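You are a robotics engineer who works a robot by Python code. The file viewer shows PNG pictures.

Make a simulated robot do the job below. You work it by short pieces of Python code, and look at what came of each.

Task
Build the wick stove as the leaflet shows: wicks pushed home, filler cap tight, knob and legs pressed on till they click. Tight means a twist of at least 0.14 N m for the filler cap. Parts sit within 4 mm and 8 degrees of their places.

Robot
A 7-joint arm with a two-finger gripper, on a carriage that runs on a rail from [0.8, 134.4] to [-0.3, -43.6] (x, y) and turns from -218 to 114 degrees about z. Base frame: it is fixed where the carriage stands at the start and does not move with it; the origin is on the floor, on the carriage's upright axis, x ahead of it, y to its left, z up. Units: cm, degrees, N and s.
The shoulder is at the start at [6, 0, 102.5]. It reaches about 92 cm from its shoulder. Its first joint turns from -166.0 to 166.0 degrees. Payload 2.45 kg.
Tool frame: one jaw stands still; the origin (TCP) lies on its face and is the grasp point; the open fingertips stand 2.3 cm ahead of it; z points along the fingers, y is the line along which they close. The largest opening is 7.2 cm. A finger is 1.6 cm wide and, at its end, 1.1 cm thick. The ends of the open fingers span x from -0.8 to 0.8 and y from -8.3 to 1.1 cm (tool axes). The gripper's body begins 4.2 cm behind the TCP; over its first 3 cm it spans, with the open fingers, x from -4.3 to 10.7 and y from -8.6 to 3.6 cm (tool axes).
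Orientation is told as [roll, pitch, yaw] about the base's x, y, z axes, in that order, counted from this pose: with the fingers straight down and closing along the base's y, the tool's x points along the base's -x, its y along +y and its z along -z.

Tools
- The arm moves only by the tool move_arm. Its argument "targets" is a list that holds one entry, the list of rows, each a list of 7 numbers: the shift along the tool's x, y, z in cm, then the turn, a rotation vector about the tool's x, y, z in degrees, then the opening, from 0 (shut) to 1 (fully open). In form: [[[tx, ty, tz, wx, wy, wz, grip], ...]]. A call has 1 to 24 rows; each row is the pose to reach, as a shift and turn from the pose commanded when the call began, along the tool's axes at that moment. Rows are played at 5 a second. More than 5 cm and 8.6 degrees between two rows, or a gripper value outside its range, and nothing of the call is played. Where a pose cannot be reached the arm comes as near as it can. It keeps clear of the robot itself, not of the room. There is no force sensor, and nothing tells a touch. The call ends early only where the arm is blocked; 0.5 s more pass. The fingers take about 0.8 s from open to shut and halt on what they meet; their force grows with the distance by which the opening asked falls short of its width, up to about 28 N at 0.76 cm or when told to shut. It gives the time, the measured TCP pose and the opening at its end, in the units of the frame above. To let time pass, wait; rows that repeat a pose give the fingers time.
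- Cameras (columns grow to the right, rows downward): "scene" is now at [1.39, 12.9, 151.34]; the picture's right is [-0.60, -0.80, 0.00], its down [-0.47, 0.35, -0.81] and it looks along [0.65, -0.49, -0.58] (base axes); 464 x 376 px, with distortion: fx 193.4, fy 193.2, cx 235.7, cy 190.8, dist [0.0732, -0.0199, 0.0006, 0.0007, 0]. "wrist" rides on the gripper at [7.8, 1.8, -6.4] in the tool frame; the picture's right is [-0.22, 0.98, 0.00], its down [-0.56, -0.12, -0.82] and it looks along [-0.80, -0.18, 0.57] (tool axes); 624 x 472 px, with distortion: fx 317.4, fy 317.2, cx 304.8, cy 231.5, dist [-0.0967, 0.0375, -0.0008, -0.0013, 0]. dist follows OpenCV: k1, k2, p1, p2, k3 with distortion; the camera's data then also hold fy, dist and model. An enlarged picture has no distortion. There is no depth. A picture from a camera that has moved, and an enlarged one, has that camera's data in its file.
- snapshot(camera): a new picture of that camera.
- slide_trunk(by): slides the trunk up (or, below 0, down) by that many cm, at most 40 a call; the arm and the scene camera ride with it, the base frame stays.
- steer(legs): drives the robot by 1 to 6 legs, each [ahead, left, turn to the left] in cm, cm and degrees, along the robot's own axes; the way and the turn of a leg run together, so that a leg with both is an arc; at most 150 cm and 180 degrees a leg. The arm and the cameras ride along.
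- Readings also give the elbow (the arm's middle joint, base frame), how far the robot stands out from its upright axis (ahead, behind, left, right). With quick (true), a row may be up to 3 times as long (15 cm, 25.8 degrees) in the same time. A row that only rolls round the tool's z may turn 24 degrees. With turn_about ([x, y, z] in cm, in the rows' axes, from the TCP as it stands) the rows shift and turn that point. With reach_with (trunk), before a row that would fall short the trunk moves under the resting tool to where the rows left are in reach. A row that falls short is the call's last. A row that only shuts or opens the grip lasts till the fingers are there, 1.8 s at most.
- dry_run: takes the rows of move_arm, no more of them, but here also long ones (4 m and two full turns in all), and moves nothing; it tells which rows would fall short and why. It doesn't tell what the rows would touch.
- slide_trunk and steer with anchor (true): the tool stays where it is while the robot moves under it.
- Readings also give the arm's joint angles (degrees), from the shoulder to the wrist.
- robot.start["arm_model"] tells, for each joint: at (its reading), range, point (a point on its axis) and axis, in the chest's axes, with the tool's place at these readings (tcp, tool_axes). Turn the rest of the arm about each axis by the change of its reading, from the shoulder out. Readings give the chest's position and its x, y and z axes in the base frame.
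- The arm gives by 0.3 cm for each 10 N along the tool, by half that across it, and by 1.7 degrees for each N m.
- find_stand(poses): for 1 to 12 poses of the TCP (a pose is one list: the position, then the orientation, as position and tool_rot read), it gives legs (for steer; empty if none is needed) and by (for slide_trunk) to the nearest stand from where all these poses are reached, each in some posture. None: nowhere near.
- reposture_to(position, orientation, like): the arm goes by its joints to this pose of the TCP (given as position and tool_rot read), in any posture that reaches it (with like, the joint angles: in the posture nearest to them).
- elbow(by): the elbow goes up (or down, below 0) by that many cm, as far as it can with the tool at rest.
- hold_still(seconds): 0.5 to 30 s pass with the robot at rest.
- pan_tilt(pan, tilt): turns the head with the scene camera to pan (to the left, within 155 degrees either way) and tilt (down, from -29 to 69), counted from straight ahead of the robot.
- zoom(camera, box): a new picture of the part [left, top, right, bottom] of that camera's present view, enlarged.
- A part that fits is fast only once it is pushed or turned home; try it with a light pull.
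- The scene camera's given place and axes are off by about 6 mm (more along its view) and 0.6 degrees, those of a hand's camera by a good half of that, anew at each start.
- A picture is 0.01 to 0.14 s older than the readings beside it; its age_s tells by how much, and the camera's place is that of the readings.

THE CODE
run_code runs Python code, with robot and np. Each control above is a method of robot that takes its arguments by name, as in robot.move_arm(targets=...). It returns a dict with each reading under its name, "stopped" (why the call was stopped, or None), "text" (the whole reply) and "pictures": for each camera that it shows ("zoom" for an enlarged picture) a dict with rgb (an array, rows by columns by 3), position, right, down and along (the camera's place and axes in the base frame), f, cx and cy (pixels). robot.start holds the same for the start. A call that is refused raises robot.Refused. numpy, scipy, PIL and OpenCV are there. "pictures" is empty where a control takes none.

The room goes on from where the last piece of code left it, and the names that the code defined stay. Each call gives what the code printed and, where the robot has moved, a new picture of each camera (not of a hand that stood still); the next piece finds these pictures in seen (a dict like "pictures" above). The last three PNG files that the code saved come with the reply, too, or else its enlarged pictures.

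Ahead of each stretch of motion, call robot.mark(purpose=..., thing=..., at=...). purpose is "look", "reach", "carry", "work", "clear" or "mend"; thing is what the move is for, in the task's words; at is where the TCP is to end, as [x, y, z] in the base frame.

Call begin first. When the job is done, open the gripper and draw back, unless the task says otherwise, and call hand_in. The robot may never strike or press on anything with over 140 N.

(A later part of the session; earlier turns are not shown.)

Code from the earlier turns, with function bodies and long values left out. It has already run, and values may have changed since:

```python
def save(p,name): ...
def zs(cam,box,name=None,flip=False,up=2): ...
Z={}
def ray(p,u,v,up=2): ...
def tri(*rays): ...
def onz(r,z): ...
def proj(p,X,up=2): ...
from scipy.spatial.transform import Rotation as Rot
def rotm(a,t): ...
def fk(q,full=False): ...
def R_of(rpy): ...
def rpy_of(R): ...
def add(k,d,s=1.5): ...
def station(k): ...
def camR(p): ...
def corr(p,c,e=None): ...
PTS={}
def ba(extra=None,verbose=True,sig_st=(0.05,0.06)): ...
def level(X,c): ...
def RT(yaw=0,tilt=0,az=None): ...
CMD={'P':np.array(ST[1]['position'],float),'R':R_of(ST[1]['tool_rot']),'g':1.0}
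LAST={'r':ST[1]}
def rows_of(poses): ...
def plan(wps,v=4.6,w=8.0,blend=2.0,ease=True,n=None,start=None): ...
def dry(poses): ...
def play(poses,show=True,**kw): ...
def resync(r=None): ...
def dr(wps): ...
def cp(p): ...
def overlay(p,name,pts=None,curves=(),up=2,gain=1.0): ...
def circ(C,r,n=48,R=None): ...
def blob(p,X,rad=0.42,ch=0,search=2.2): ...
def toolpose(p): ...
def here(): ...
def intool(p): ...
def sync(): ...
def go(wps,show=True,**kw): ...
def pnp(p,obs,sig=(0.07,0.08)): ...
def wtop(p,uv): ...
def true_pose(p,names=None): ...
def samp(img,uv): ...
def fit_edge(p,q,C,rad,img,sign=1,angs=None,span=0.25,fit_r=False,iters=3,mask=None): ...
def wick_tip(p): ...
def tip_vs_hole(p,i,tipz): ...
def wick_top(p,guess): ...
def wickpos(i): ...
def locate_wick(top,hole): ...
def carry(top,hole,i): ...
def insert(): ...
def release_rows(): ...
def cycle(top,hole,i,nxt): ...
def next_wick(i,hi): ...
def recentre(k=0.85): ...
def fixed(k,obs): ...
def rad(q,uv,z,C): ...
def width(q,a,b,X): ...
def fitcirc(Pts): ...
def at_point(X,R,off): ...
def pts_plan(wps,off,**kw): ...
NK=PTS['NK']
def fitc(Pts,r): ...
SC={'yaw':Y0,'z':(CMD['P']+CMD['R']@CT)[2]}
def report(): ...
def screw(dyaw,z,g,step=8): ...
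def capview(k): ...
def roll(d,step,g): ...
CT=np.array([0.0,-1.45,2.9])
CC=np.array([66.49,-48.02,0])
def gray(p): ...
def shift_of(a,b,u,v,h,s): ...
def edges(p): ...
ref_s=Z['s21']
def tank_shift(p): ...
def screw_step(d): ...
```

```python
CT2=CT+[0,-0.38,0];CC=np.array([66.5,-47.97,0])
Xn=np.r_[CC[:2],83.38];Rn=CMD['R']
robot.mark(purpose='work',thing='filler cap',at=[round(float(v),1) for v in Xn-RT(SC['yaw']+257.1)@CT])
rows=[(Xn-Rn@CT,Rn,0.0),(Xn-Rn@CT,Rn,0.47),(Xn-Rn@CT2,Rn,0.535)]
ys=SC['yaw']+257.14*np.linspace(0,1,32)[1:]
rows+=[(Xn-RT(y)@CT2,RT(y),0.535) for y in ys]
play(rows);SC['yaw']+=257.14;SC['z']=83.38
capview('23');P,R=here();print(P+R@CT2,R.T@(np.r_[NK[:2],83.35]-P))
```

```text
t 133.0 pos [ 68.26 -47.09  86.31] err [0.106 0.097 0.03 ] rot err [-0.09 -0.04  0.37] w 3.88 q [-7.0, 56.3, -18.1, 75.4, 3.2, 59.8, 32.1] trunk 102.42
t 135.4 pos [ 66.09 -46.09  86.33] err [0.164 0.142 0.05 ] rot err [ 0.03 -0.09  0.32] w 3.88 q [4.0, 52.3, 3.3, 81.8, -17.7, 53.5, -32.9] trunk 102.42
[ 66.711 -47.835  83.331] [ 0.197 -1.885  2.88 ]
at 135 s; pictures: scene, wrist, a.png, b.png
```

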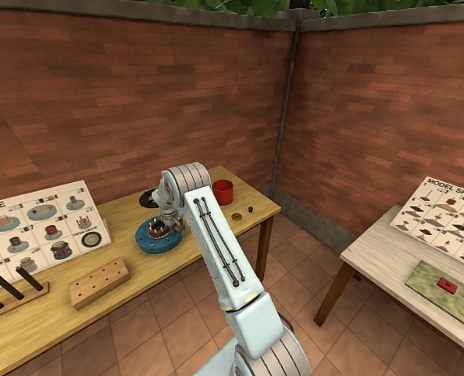

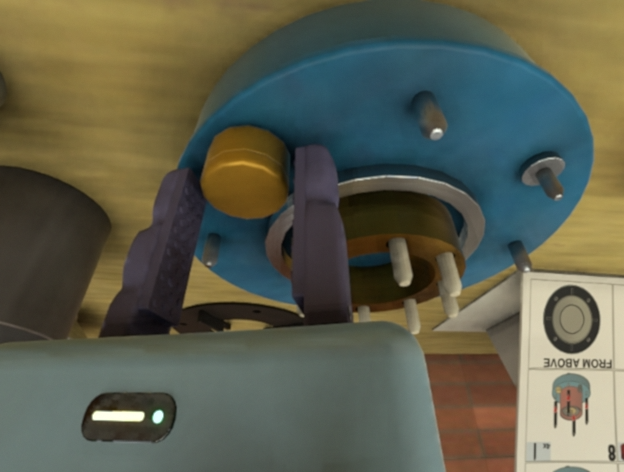

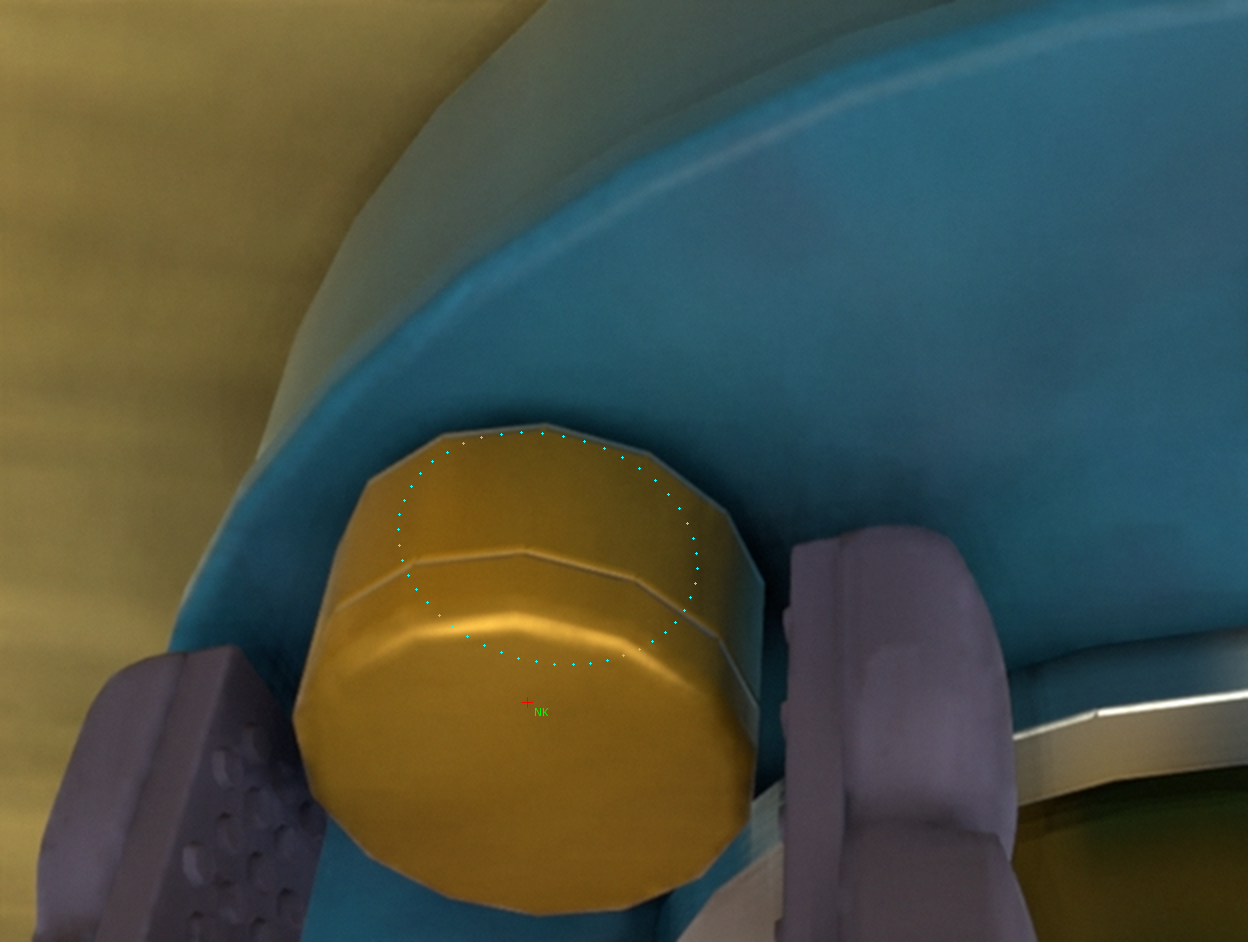

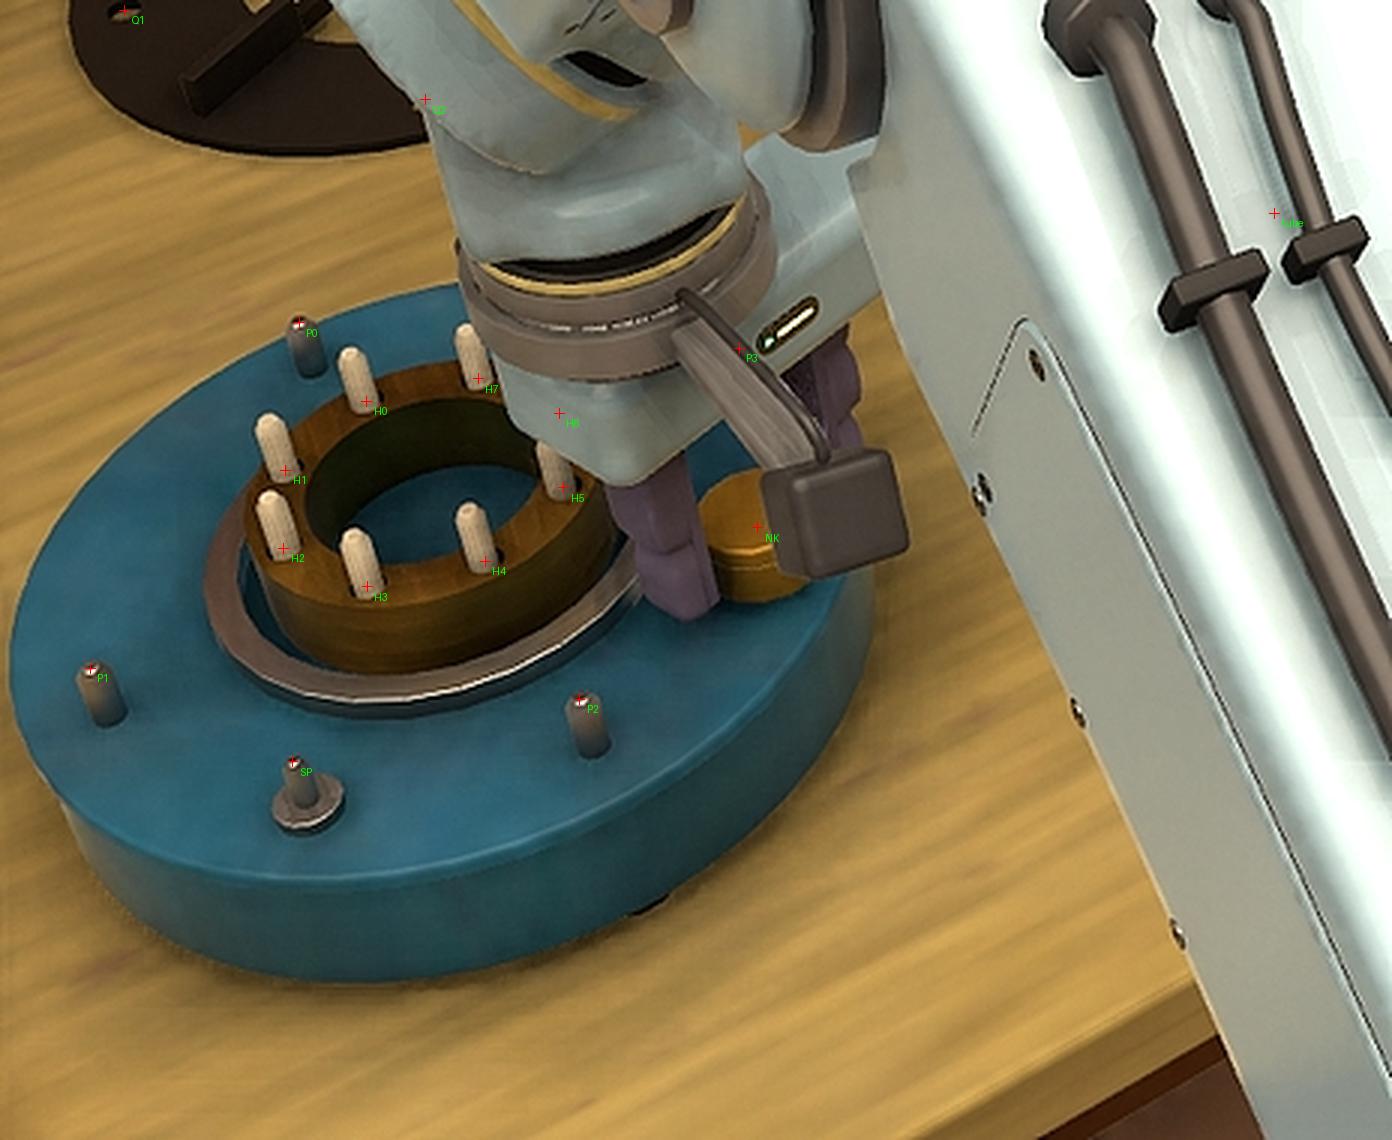

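```python
SC['yaw']+=5;Rn=RT(SC['yaw']);CC=np.array([66.42,-48.05,0]);c=np.r_[CC[:2],83.38]-Rn@CT
play([(c,Rn,0.47),(c,Rn,0.0),(c,Rn,0.0)])
ref_w=zs('wrist',[150,50,380,224],'c.png');W0=LAST['r']['gripper_width']
def tank_shift(p):
    out=[]
    for n in ('P1','P0','SP','P2'):
        u0=proj(cp(ref_s),PTS[n],1);u1=proj(cp(p),PTS[n],1);s=shift_of(gray(ref_s),gray(p),u0[0]+3,u0[1]+8,(14,16),30)
        if s[2]>0.8: return np.array(s[:2])-(u1-u0),s[2],n
    return np.array([9,9.]),0,None
def screw_step(d):
    robot.mark(purpose='work',thing='filler cap',at=[round(float(v),1) for v in np.r_[CC[:2],83.3]-RT(SC['yaw']+d)@CT])
    screw(d,83.05,0.0);capview('22')
    sl=shift_of(edges(ref_w),edges(Z['w22']),285,285,(70,22),14);ts=tank_shift(Z['s22'])
    lag=np.degrees(Rot.from_matrix(toolpose(Z['w22'])[1]@CMD['R'].T).as_rotvec())[2]
    print('  slip',sl,'tank',ts,'lag',round(lag,2))
    return abs(sl[0])>3 or sl[2]<0.5 or np.linalg.norm(ts[0])>2.5 or lag>0.7 or abs(LAST['r']['gripper_width']-W0)>0.09
for k in range(6):
    if screw_step(-32): break
```

```text
t 136.7 pos [ 65.85 -46.7   86.23] err [ 0.003  0.018 -0.05 ] rot err [ 0.13 -0.05  0.22] w 2.91 q [5.3, 52.2, 4.6, 82.1, -18.9, 53.3, -37.3] trunk 102.42
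t 138.1 None cap [ 66.476 -47.99   83.197] [ 66.65  -47.973  83.425] rot err [ 0.07 -0.18 -0.21] yaw -8.720000000000027 [0.2, -0.1, -9.0] w 2.91 [0.3, 53.2, -3.6, 79.8, -10.5, 54.8, -11.4]
  slip (np.int64(0), np.int64(0), 0.97) tank (array([-0.015, -0.607]), 0.84, 'P1') lag -0.21
t 139.5 None cap [ 66.478 -47.967  83.177] [ 66.644 -48.058  83.4  ] rot err [-0.17 -0.21  0.11] yaw -40.72000000000003 [0.0, -0.2, -40.6] w 2.91 [-4.0, 54.7, -11.8, 77.6, -2.5, 57.0, 13.5]
  slip (np.int64(-1), np.int64(0), 0.96) tank (array([ 0.101, -0.492]), 0.93, 'P1') lag 0.11
t 140.9 None cap [ 66.617 -47.955  83.194] [ 66.649 -47.923  83.222] rot err [-0.06 -0.34  0.53] yaw -72.72000000000003 [0.3, -0.2, -72.0] w 3.01 [-7.7, 56.4, -20.0, 76.2, 5.6, 59.3, 38.1]
  slip (np.int64(-6), np.int64(0), 0.85) tank (array([ 0.549, -0.638]), 0.9, 'P1') lag 0.53
at 141 s; pictures: scene, wrist, c.png, a.png, b.png
```

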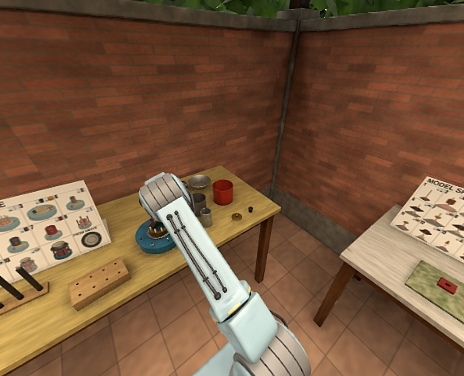

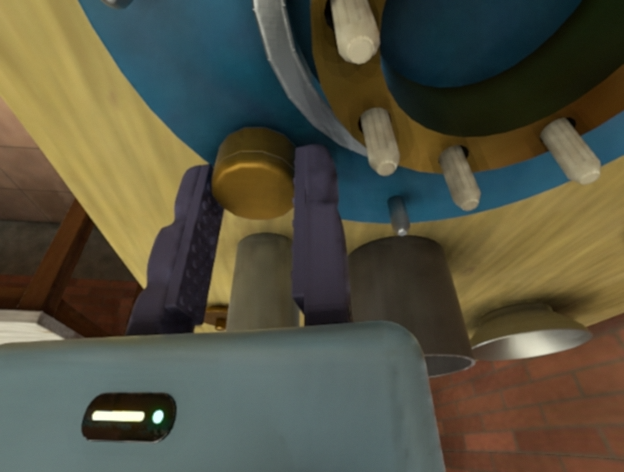

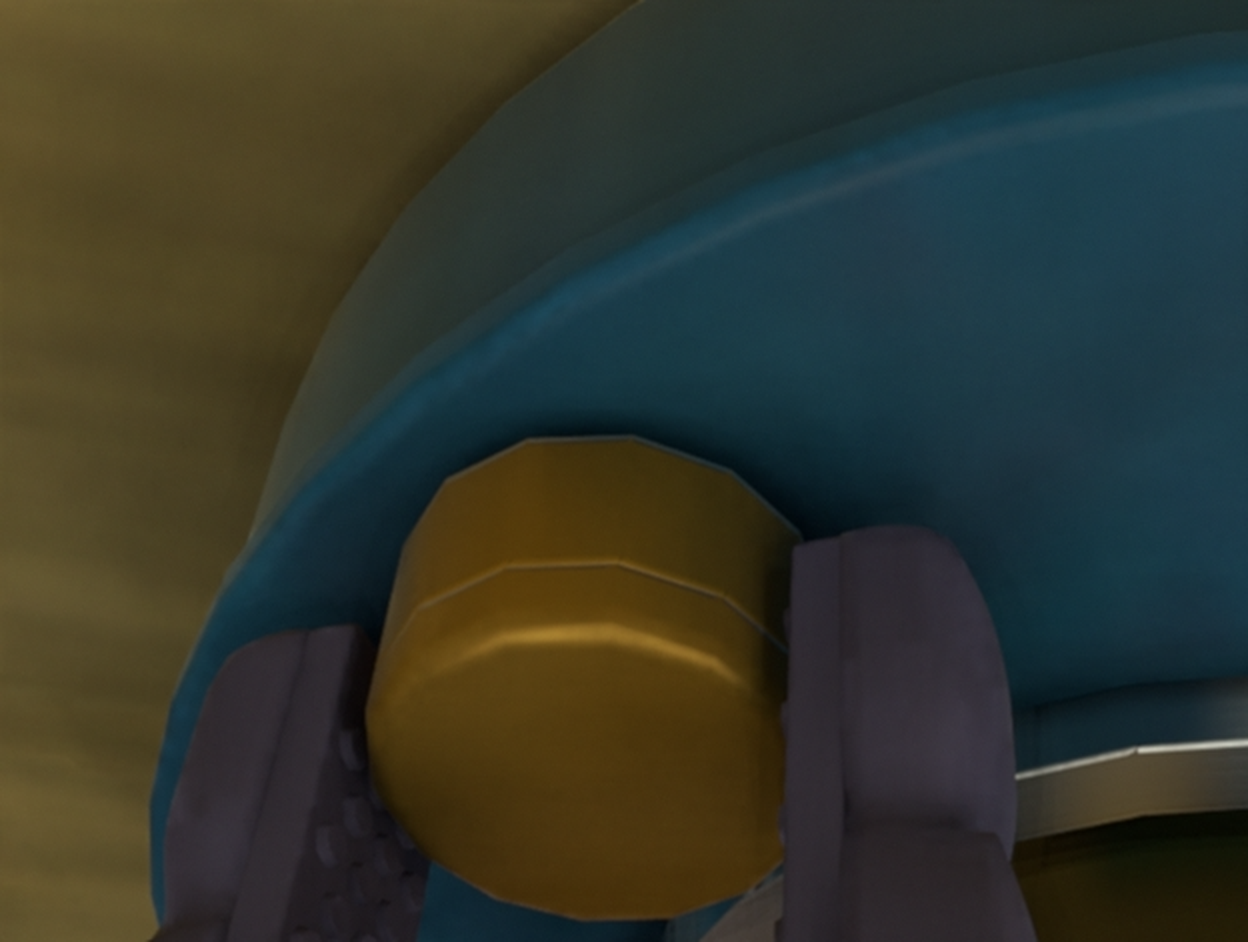

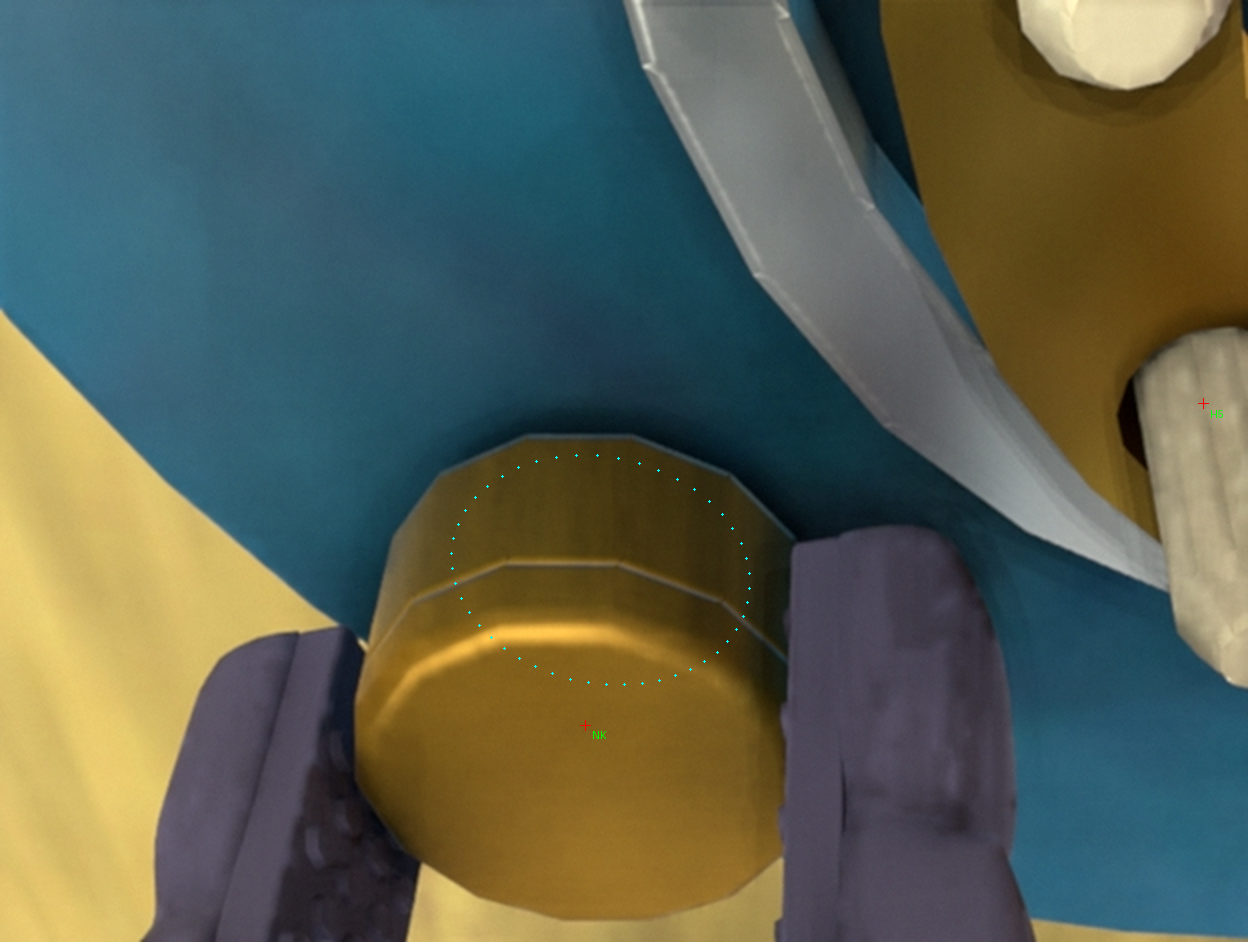

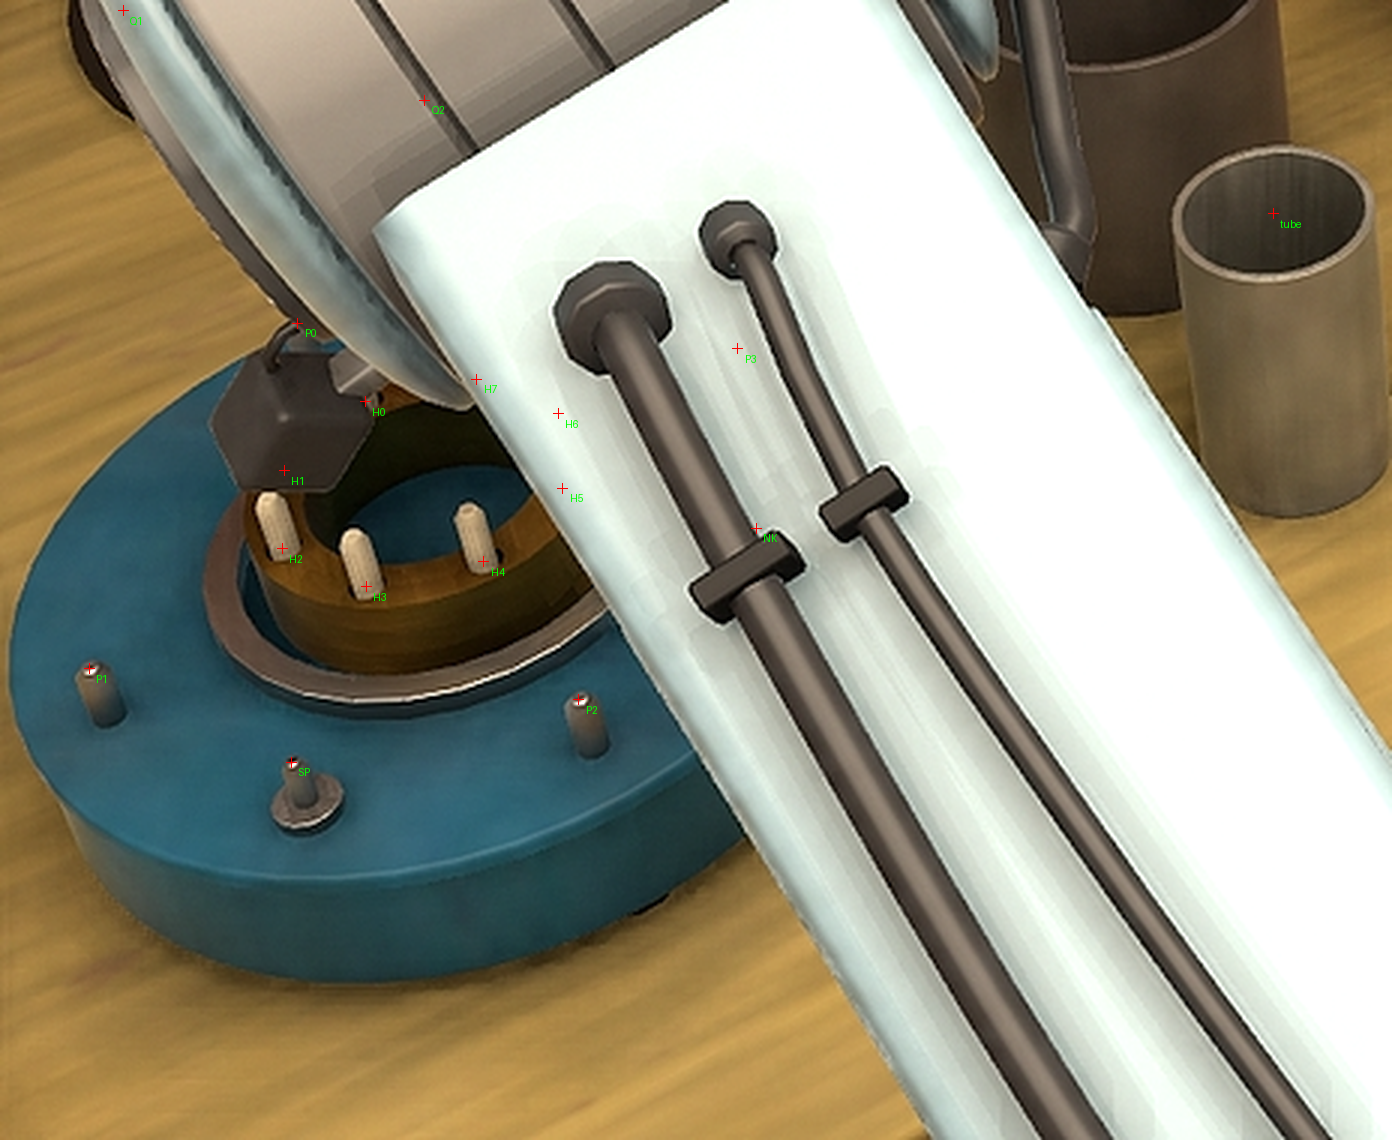

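```python
prev=Z['w22'];screw_step(-12)
print(shift_of(edges(prev),edges(Z['w22']),285,285,(70,22),34))
```

```text
t 141.6 None cap [ 66.562 -47.973  83.106] [ 66.617 -48.126  83.225] rot err [-0.09 -0.16  0.46] yaw -84.72000000000003 [0.2, -0.1, -84.4] w 2.96 [-9.0, 57.1, -23.2, 75.9, 8.5, 60.5, 47.5]
  slip (np.int64(-7), np.int64(-2), 0.6) tank (array([ 0.491, -0.668]), 0.91, 'P1') lag 0.46
(np.int64(0), np.int64(-2), 0.61)
at 142 s; pictures: scene, wrist, a.png, b.png
```

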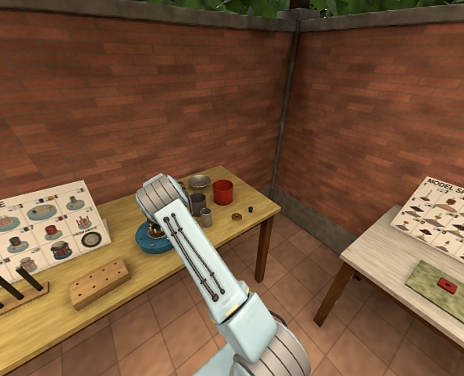

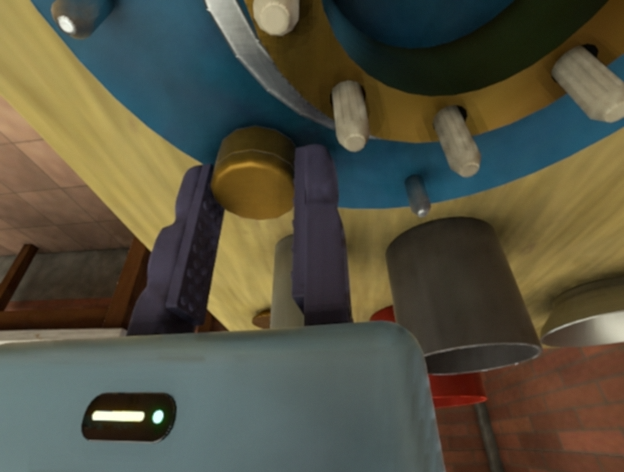

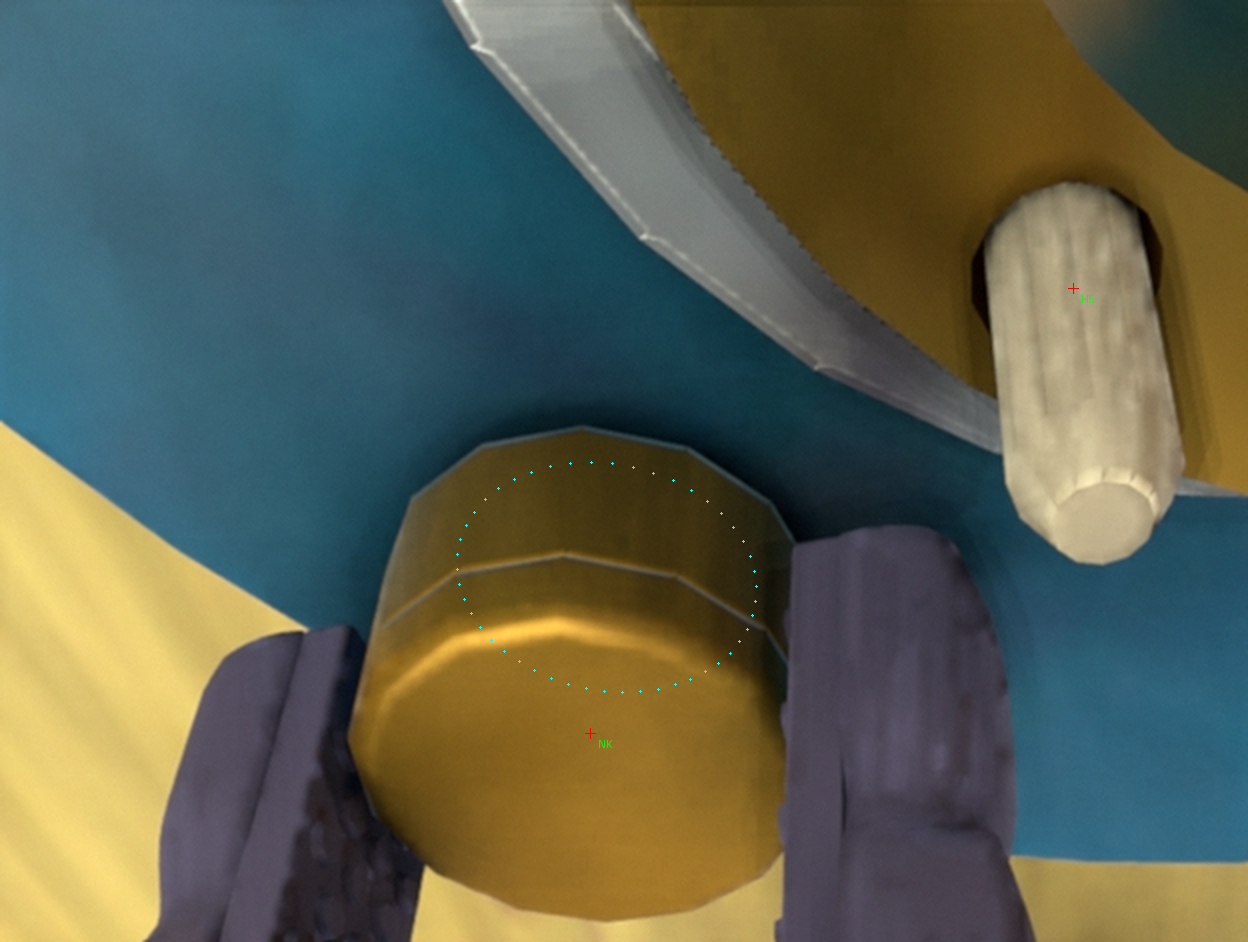

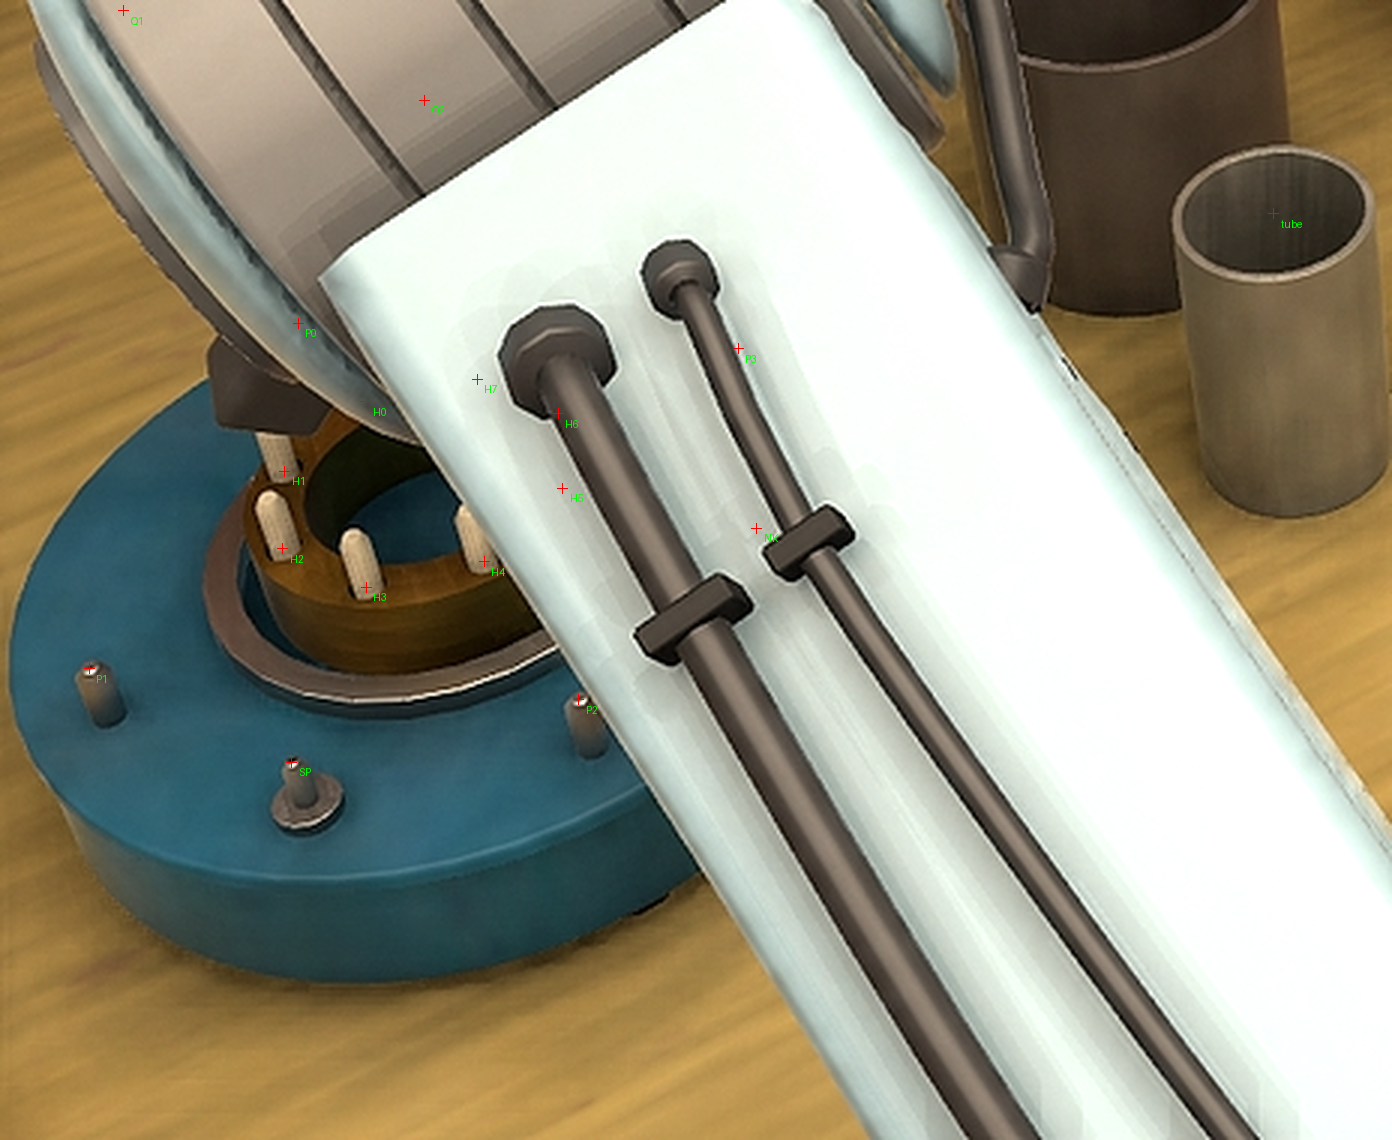

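```python
Z['w24_r']=zs('wrist',[350,200,624,410])
Xn=np.r_[CC[:2],83.33];Rn=CMD['R'];Rk=RT(-60)
kn=PTS['knob'].copy();tgt=np.r_[kn[:2],81.3]+Rk@np.array([0,1.25+0.55,0])
robot.mark(purpose='reach',thing='knob',at=[round(float(v),1) for v in tgt])
rel=[(Xn-Rn@CT,Rn,0.0),(Xn-Rn@CT,Rn,0.47),(Xn-Rn@CT2,Rn,0.52)]
c=rel[-1][0]
pl=plan([(c+[0,0,4.2],Rn,0.52),((62.5,-60,92.5),RT(-76),0.52),((61.3,-78,89),RT(-64),0.5),(tgt+[0,0,4.5],Rk,0.5),(tgt,Rk,0.5)],v=4.4,blend=1.5,start=rel[-1])
print(len(pl)+3);rr=dry(rel+pl)
if 'every' in rr['text']:
    r=play(rel+pl)
    Z['w25']=zs('wrist',[170,80,380,239]);overlay(Z['w25'],'a.png',gain=1.8,curves=[circ(PTS['knob'],1.25),circ(np.r_[kn[:2],78.05],1.05)])
    Z['s25']=zs('scene',[135,200,212,262]);overlay(Z['s25'],'b.png',up=3,gain=1.3)
```

```text
17
every row is in reach
t 145.5 pos [ 62.43 -87.22  81.31] err [ 0.183 -0.003  0.01 ] rot err [ 0.05 -0.09  0.1 ] w 3.68 q [32.8, 76.5, -15.2, 37.1, -6.6, 80.0, -6.2] trunk 102.42
at 146 s; pictures: scene, wrist, a.png, b.png
```

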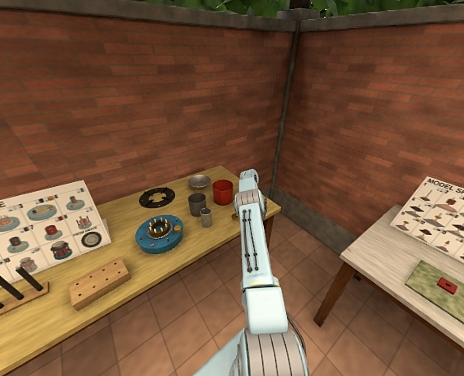

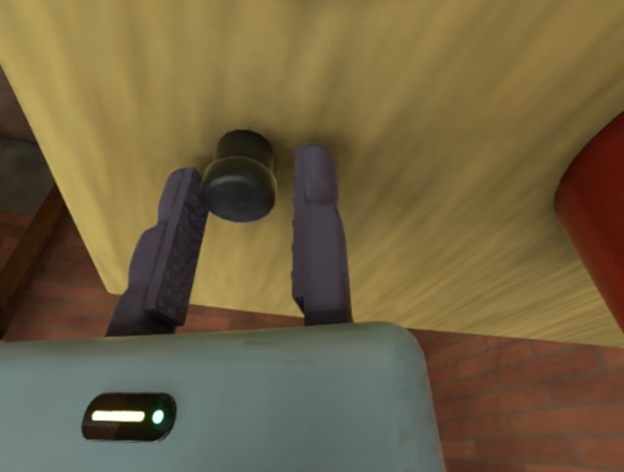

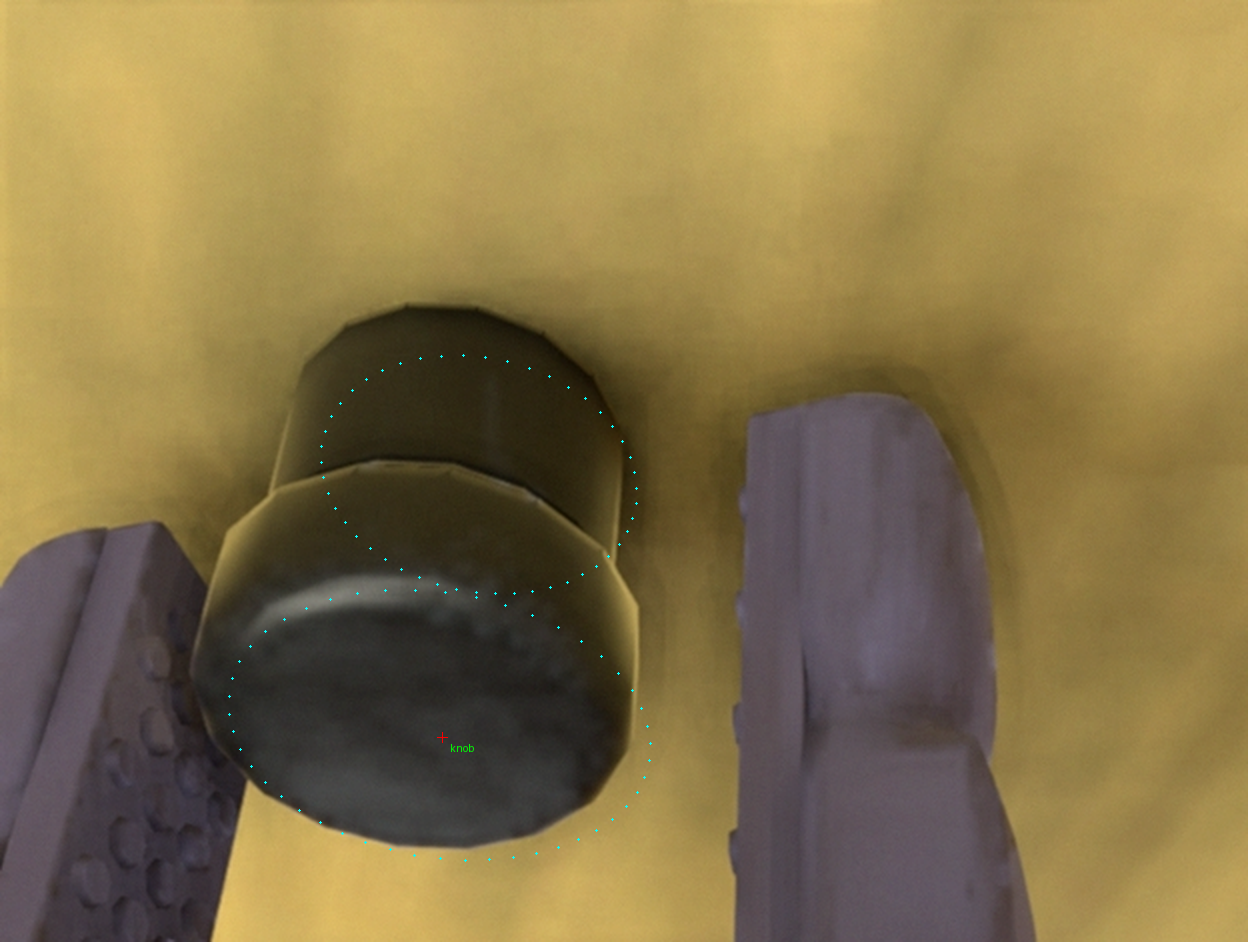

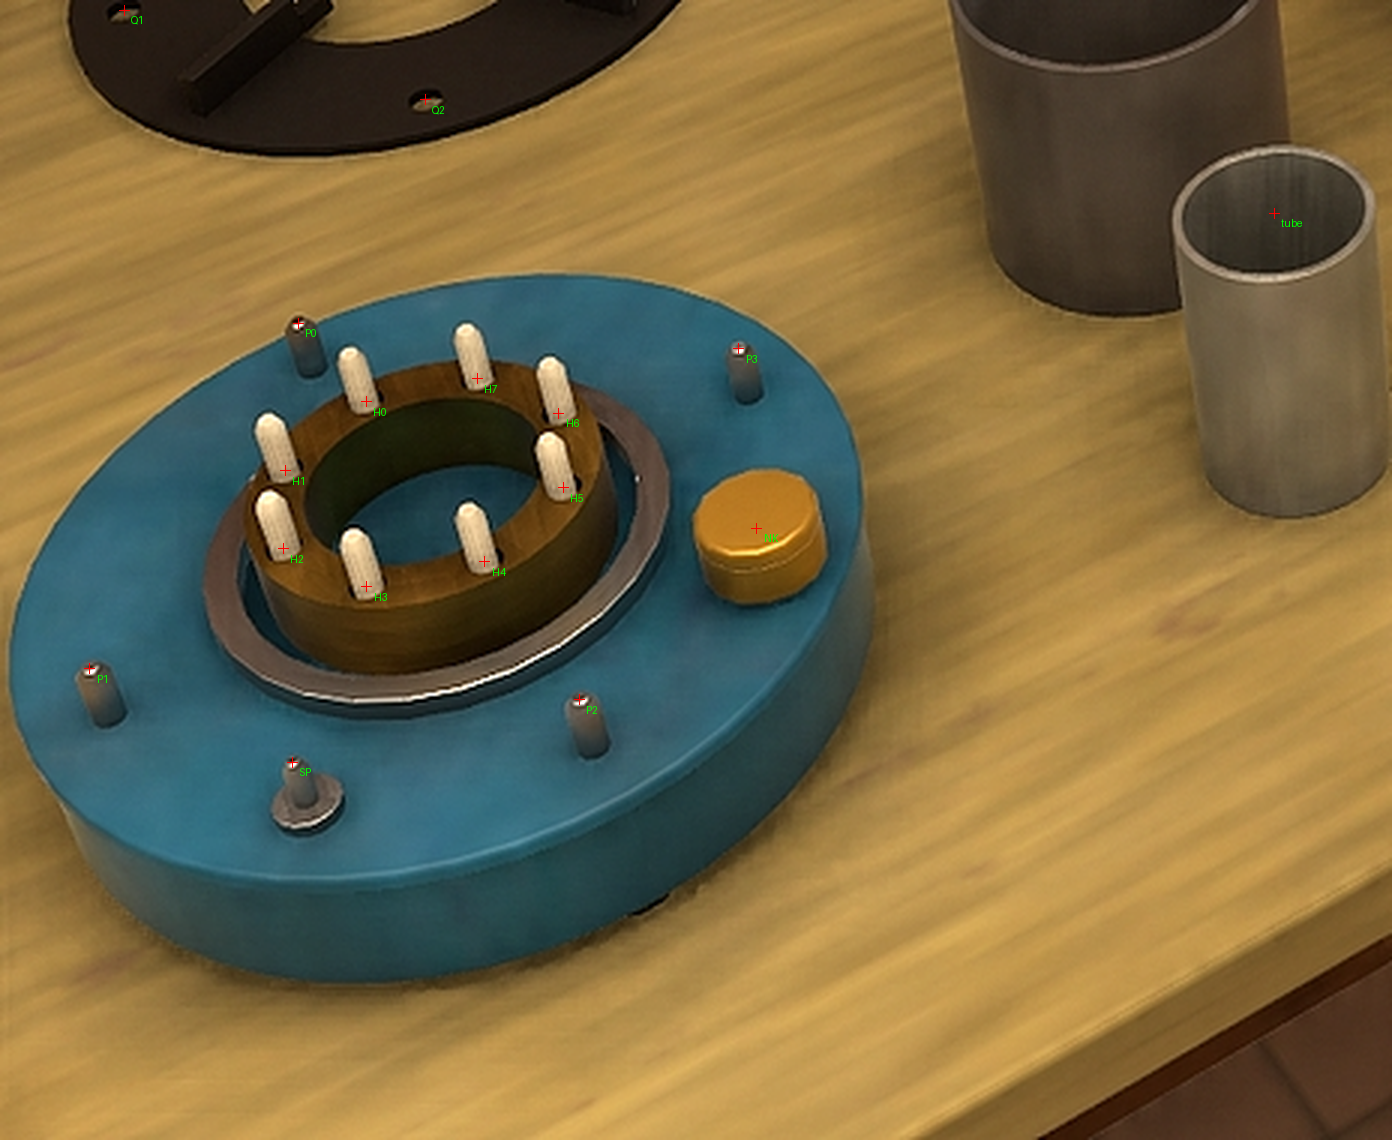

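```python
T=intool(Z['w25']);P,R=toolpose(Z['w25']);print(P,LAST['r']['position'])
kb=[(303,369),(345,326),(407,304),(477,307),(543,333),(594,377),(622,430)]
kt=[(228,532),(272,494),(367,462),(448,463),(532,494),(603,548),(638,606)]
for z in (3.1,3.25,3.4):
    B=np.array([onz(ray(T,*uv),z) for uv in kb]);cb,res=fitcirc(B);print('bottom',z,cb,res,np.degrees(np.arctan2(B[:,1]-cb[1],B[:,0]-cb[0])).round(1))
for z in (1.4,1.6,1.8):
    B=np.array([onz(ray(T,*uv),z) for uv in kt]);cb,res=fitcirc(B);print('disc',z,cb,res,np.degrees(np.arctan2(B[:,1]-cb[1],B[:,0]-cb[0])).round(1))
Z['w25_cas']=zs('wrist',[520,90,624,350])
```

```text
[ 62.337 -87.057  81.079] [62.43, -87.22, 81.31]
bottom 3.1 [ 0.234 -1.99   1.078] 0.008049252702416299 [-44.9 -19.7   4.2  26.9  49.8  73.7  98.1]
bottom 3.25 [ 0.115 -2.054  1.095] 0.008177735049592627 [-44.9 -19.7   4.2  26.9  49.8  73.7  98.1]
bottom 3.4 [-0.003 -2.118  1.112] 0.008306217374329572 [-44.9 -19.7   4.2  26.9  49.8  73.7  98.1]
disc 1.4 [ 0.289 -1.956  1.265] 0.018816437432602307 [-42.2 -22.6   6.2  26.2  48.4  73.5  96.5]
disc 1.6 [ 0.097 -2.059  1.298] 0.01930534695491337 [-42.2 -22.6   6.2  26.2  48.4  73.5  96.5]
disc 1.8 [-0.094 -2.162  1.33 ] 0.019794256515330177 [-42.2 -22.6   6.2  26.2  48.4  73.5  96.5]
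at 146 s; pictures: 292_zoom.png
```

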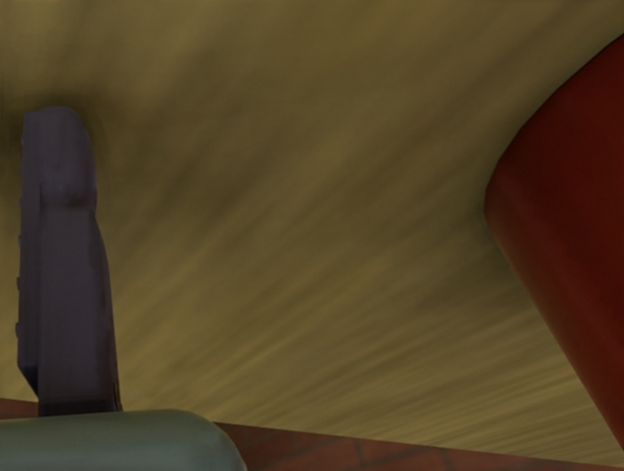

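```python
KT=np.array([0.03,-1.24,3.2]);SP=PTS['SP']
g0=CMD['P']+CMD['R']@np.array([0.12,-0.77,0]);Rk=CMD['R'];Rs=RT(-50)
robot.mark(purpose='carry',thing='knob',at=[round(float(v),1) for v in np.r_[SP[:2],85.4]-Rs@KT])
rows=[(g0,Rk,0.45),(g0,Rk,0.0),(g0,Rk,0.0)]
b0=g0+Rk@KT
rows+=pts_plan([(b0+[0,0,4],Rk),((59.5,-74,87.5),Rk),((59.8,-55,88.2),RT(-55)),((64.5,-38,88.0),Rs),(np.r_[SP[:2]-[0.1,0.05],86.8],Rs),(np.r_[SP[:2]-[0.1,0.05],85.4],Rs)],KT,v=4.4,blend=1.5,start=(b0,Rk,0.0))
print(len(rows));rr=dry(rows)
if 'every' in rr['text']:
    r=play(rows)
    Z['w26']=zs('wrist',[170,50,380,209]);overlay(Z['w26'],'a.png',gain=1.5,curves=[circ(np.r_[SP[:2],83.4],0.8),circ(np.r_[SP[:2],83.4],0.3,16)])
    Z['s26']=zs('scene',[122,200,199,262]);overlay(Z['s26'],'b.png',up=3,gain=1.3)
```

```text
19
every row is in reach
t 150.0 pos [ 66.76 -35.57  88.62] err [ 0.041 -0.164  0.02 ] rot err [-0.1  -0.35 -0.1 ] w 2.41 q [-16.2, 52.5, -14.6, 78.2, -1.1, 59.4, 31.2] trunk 102.42
at 150 s; pictures: scene, wrist, a.png, b.png
```

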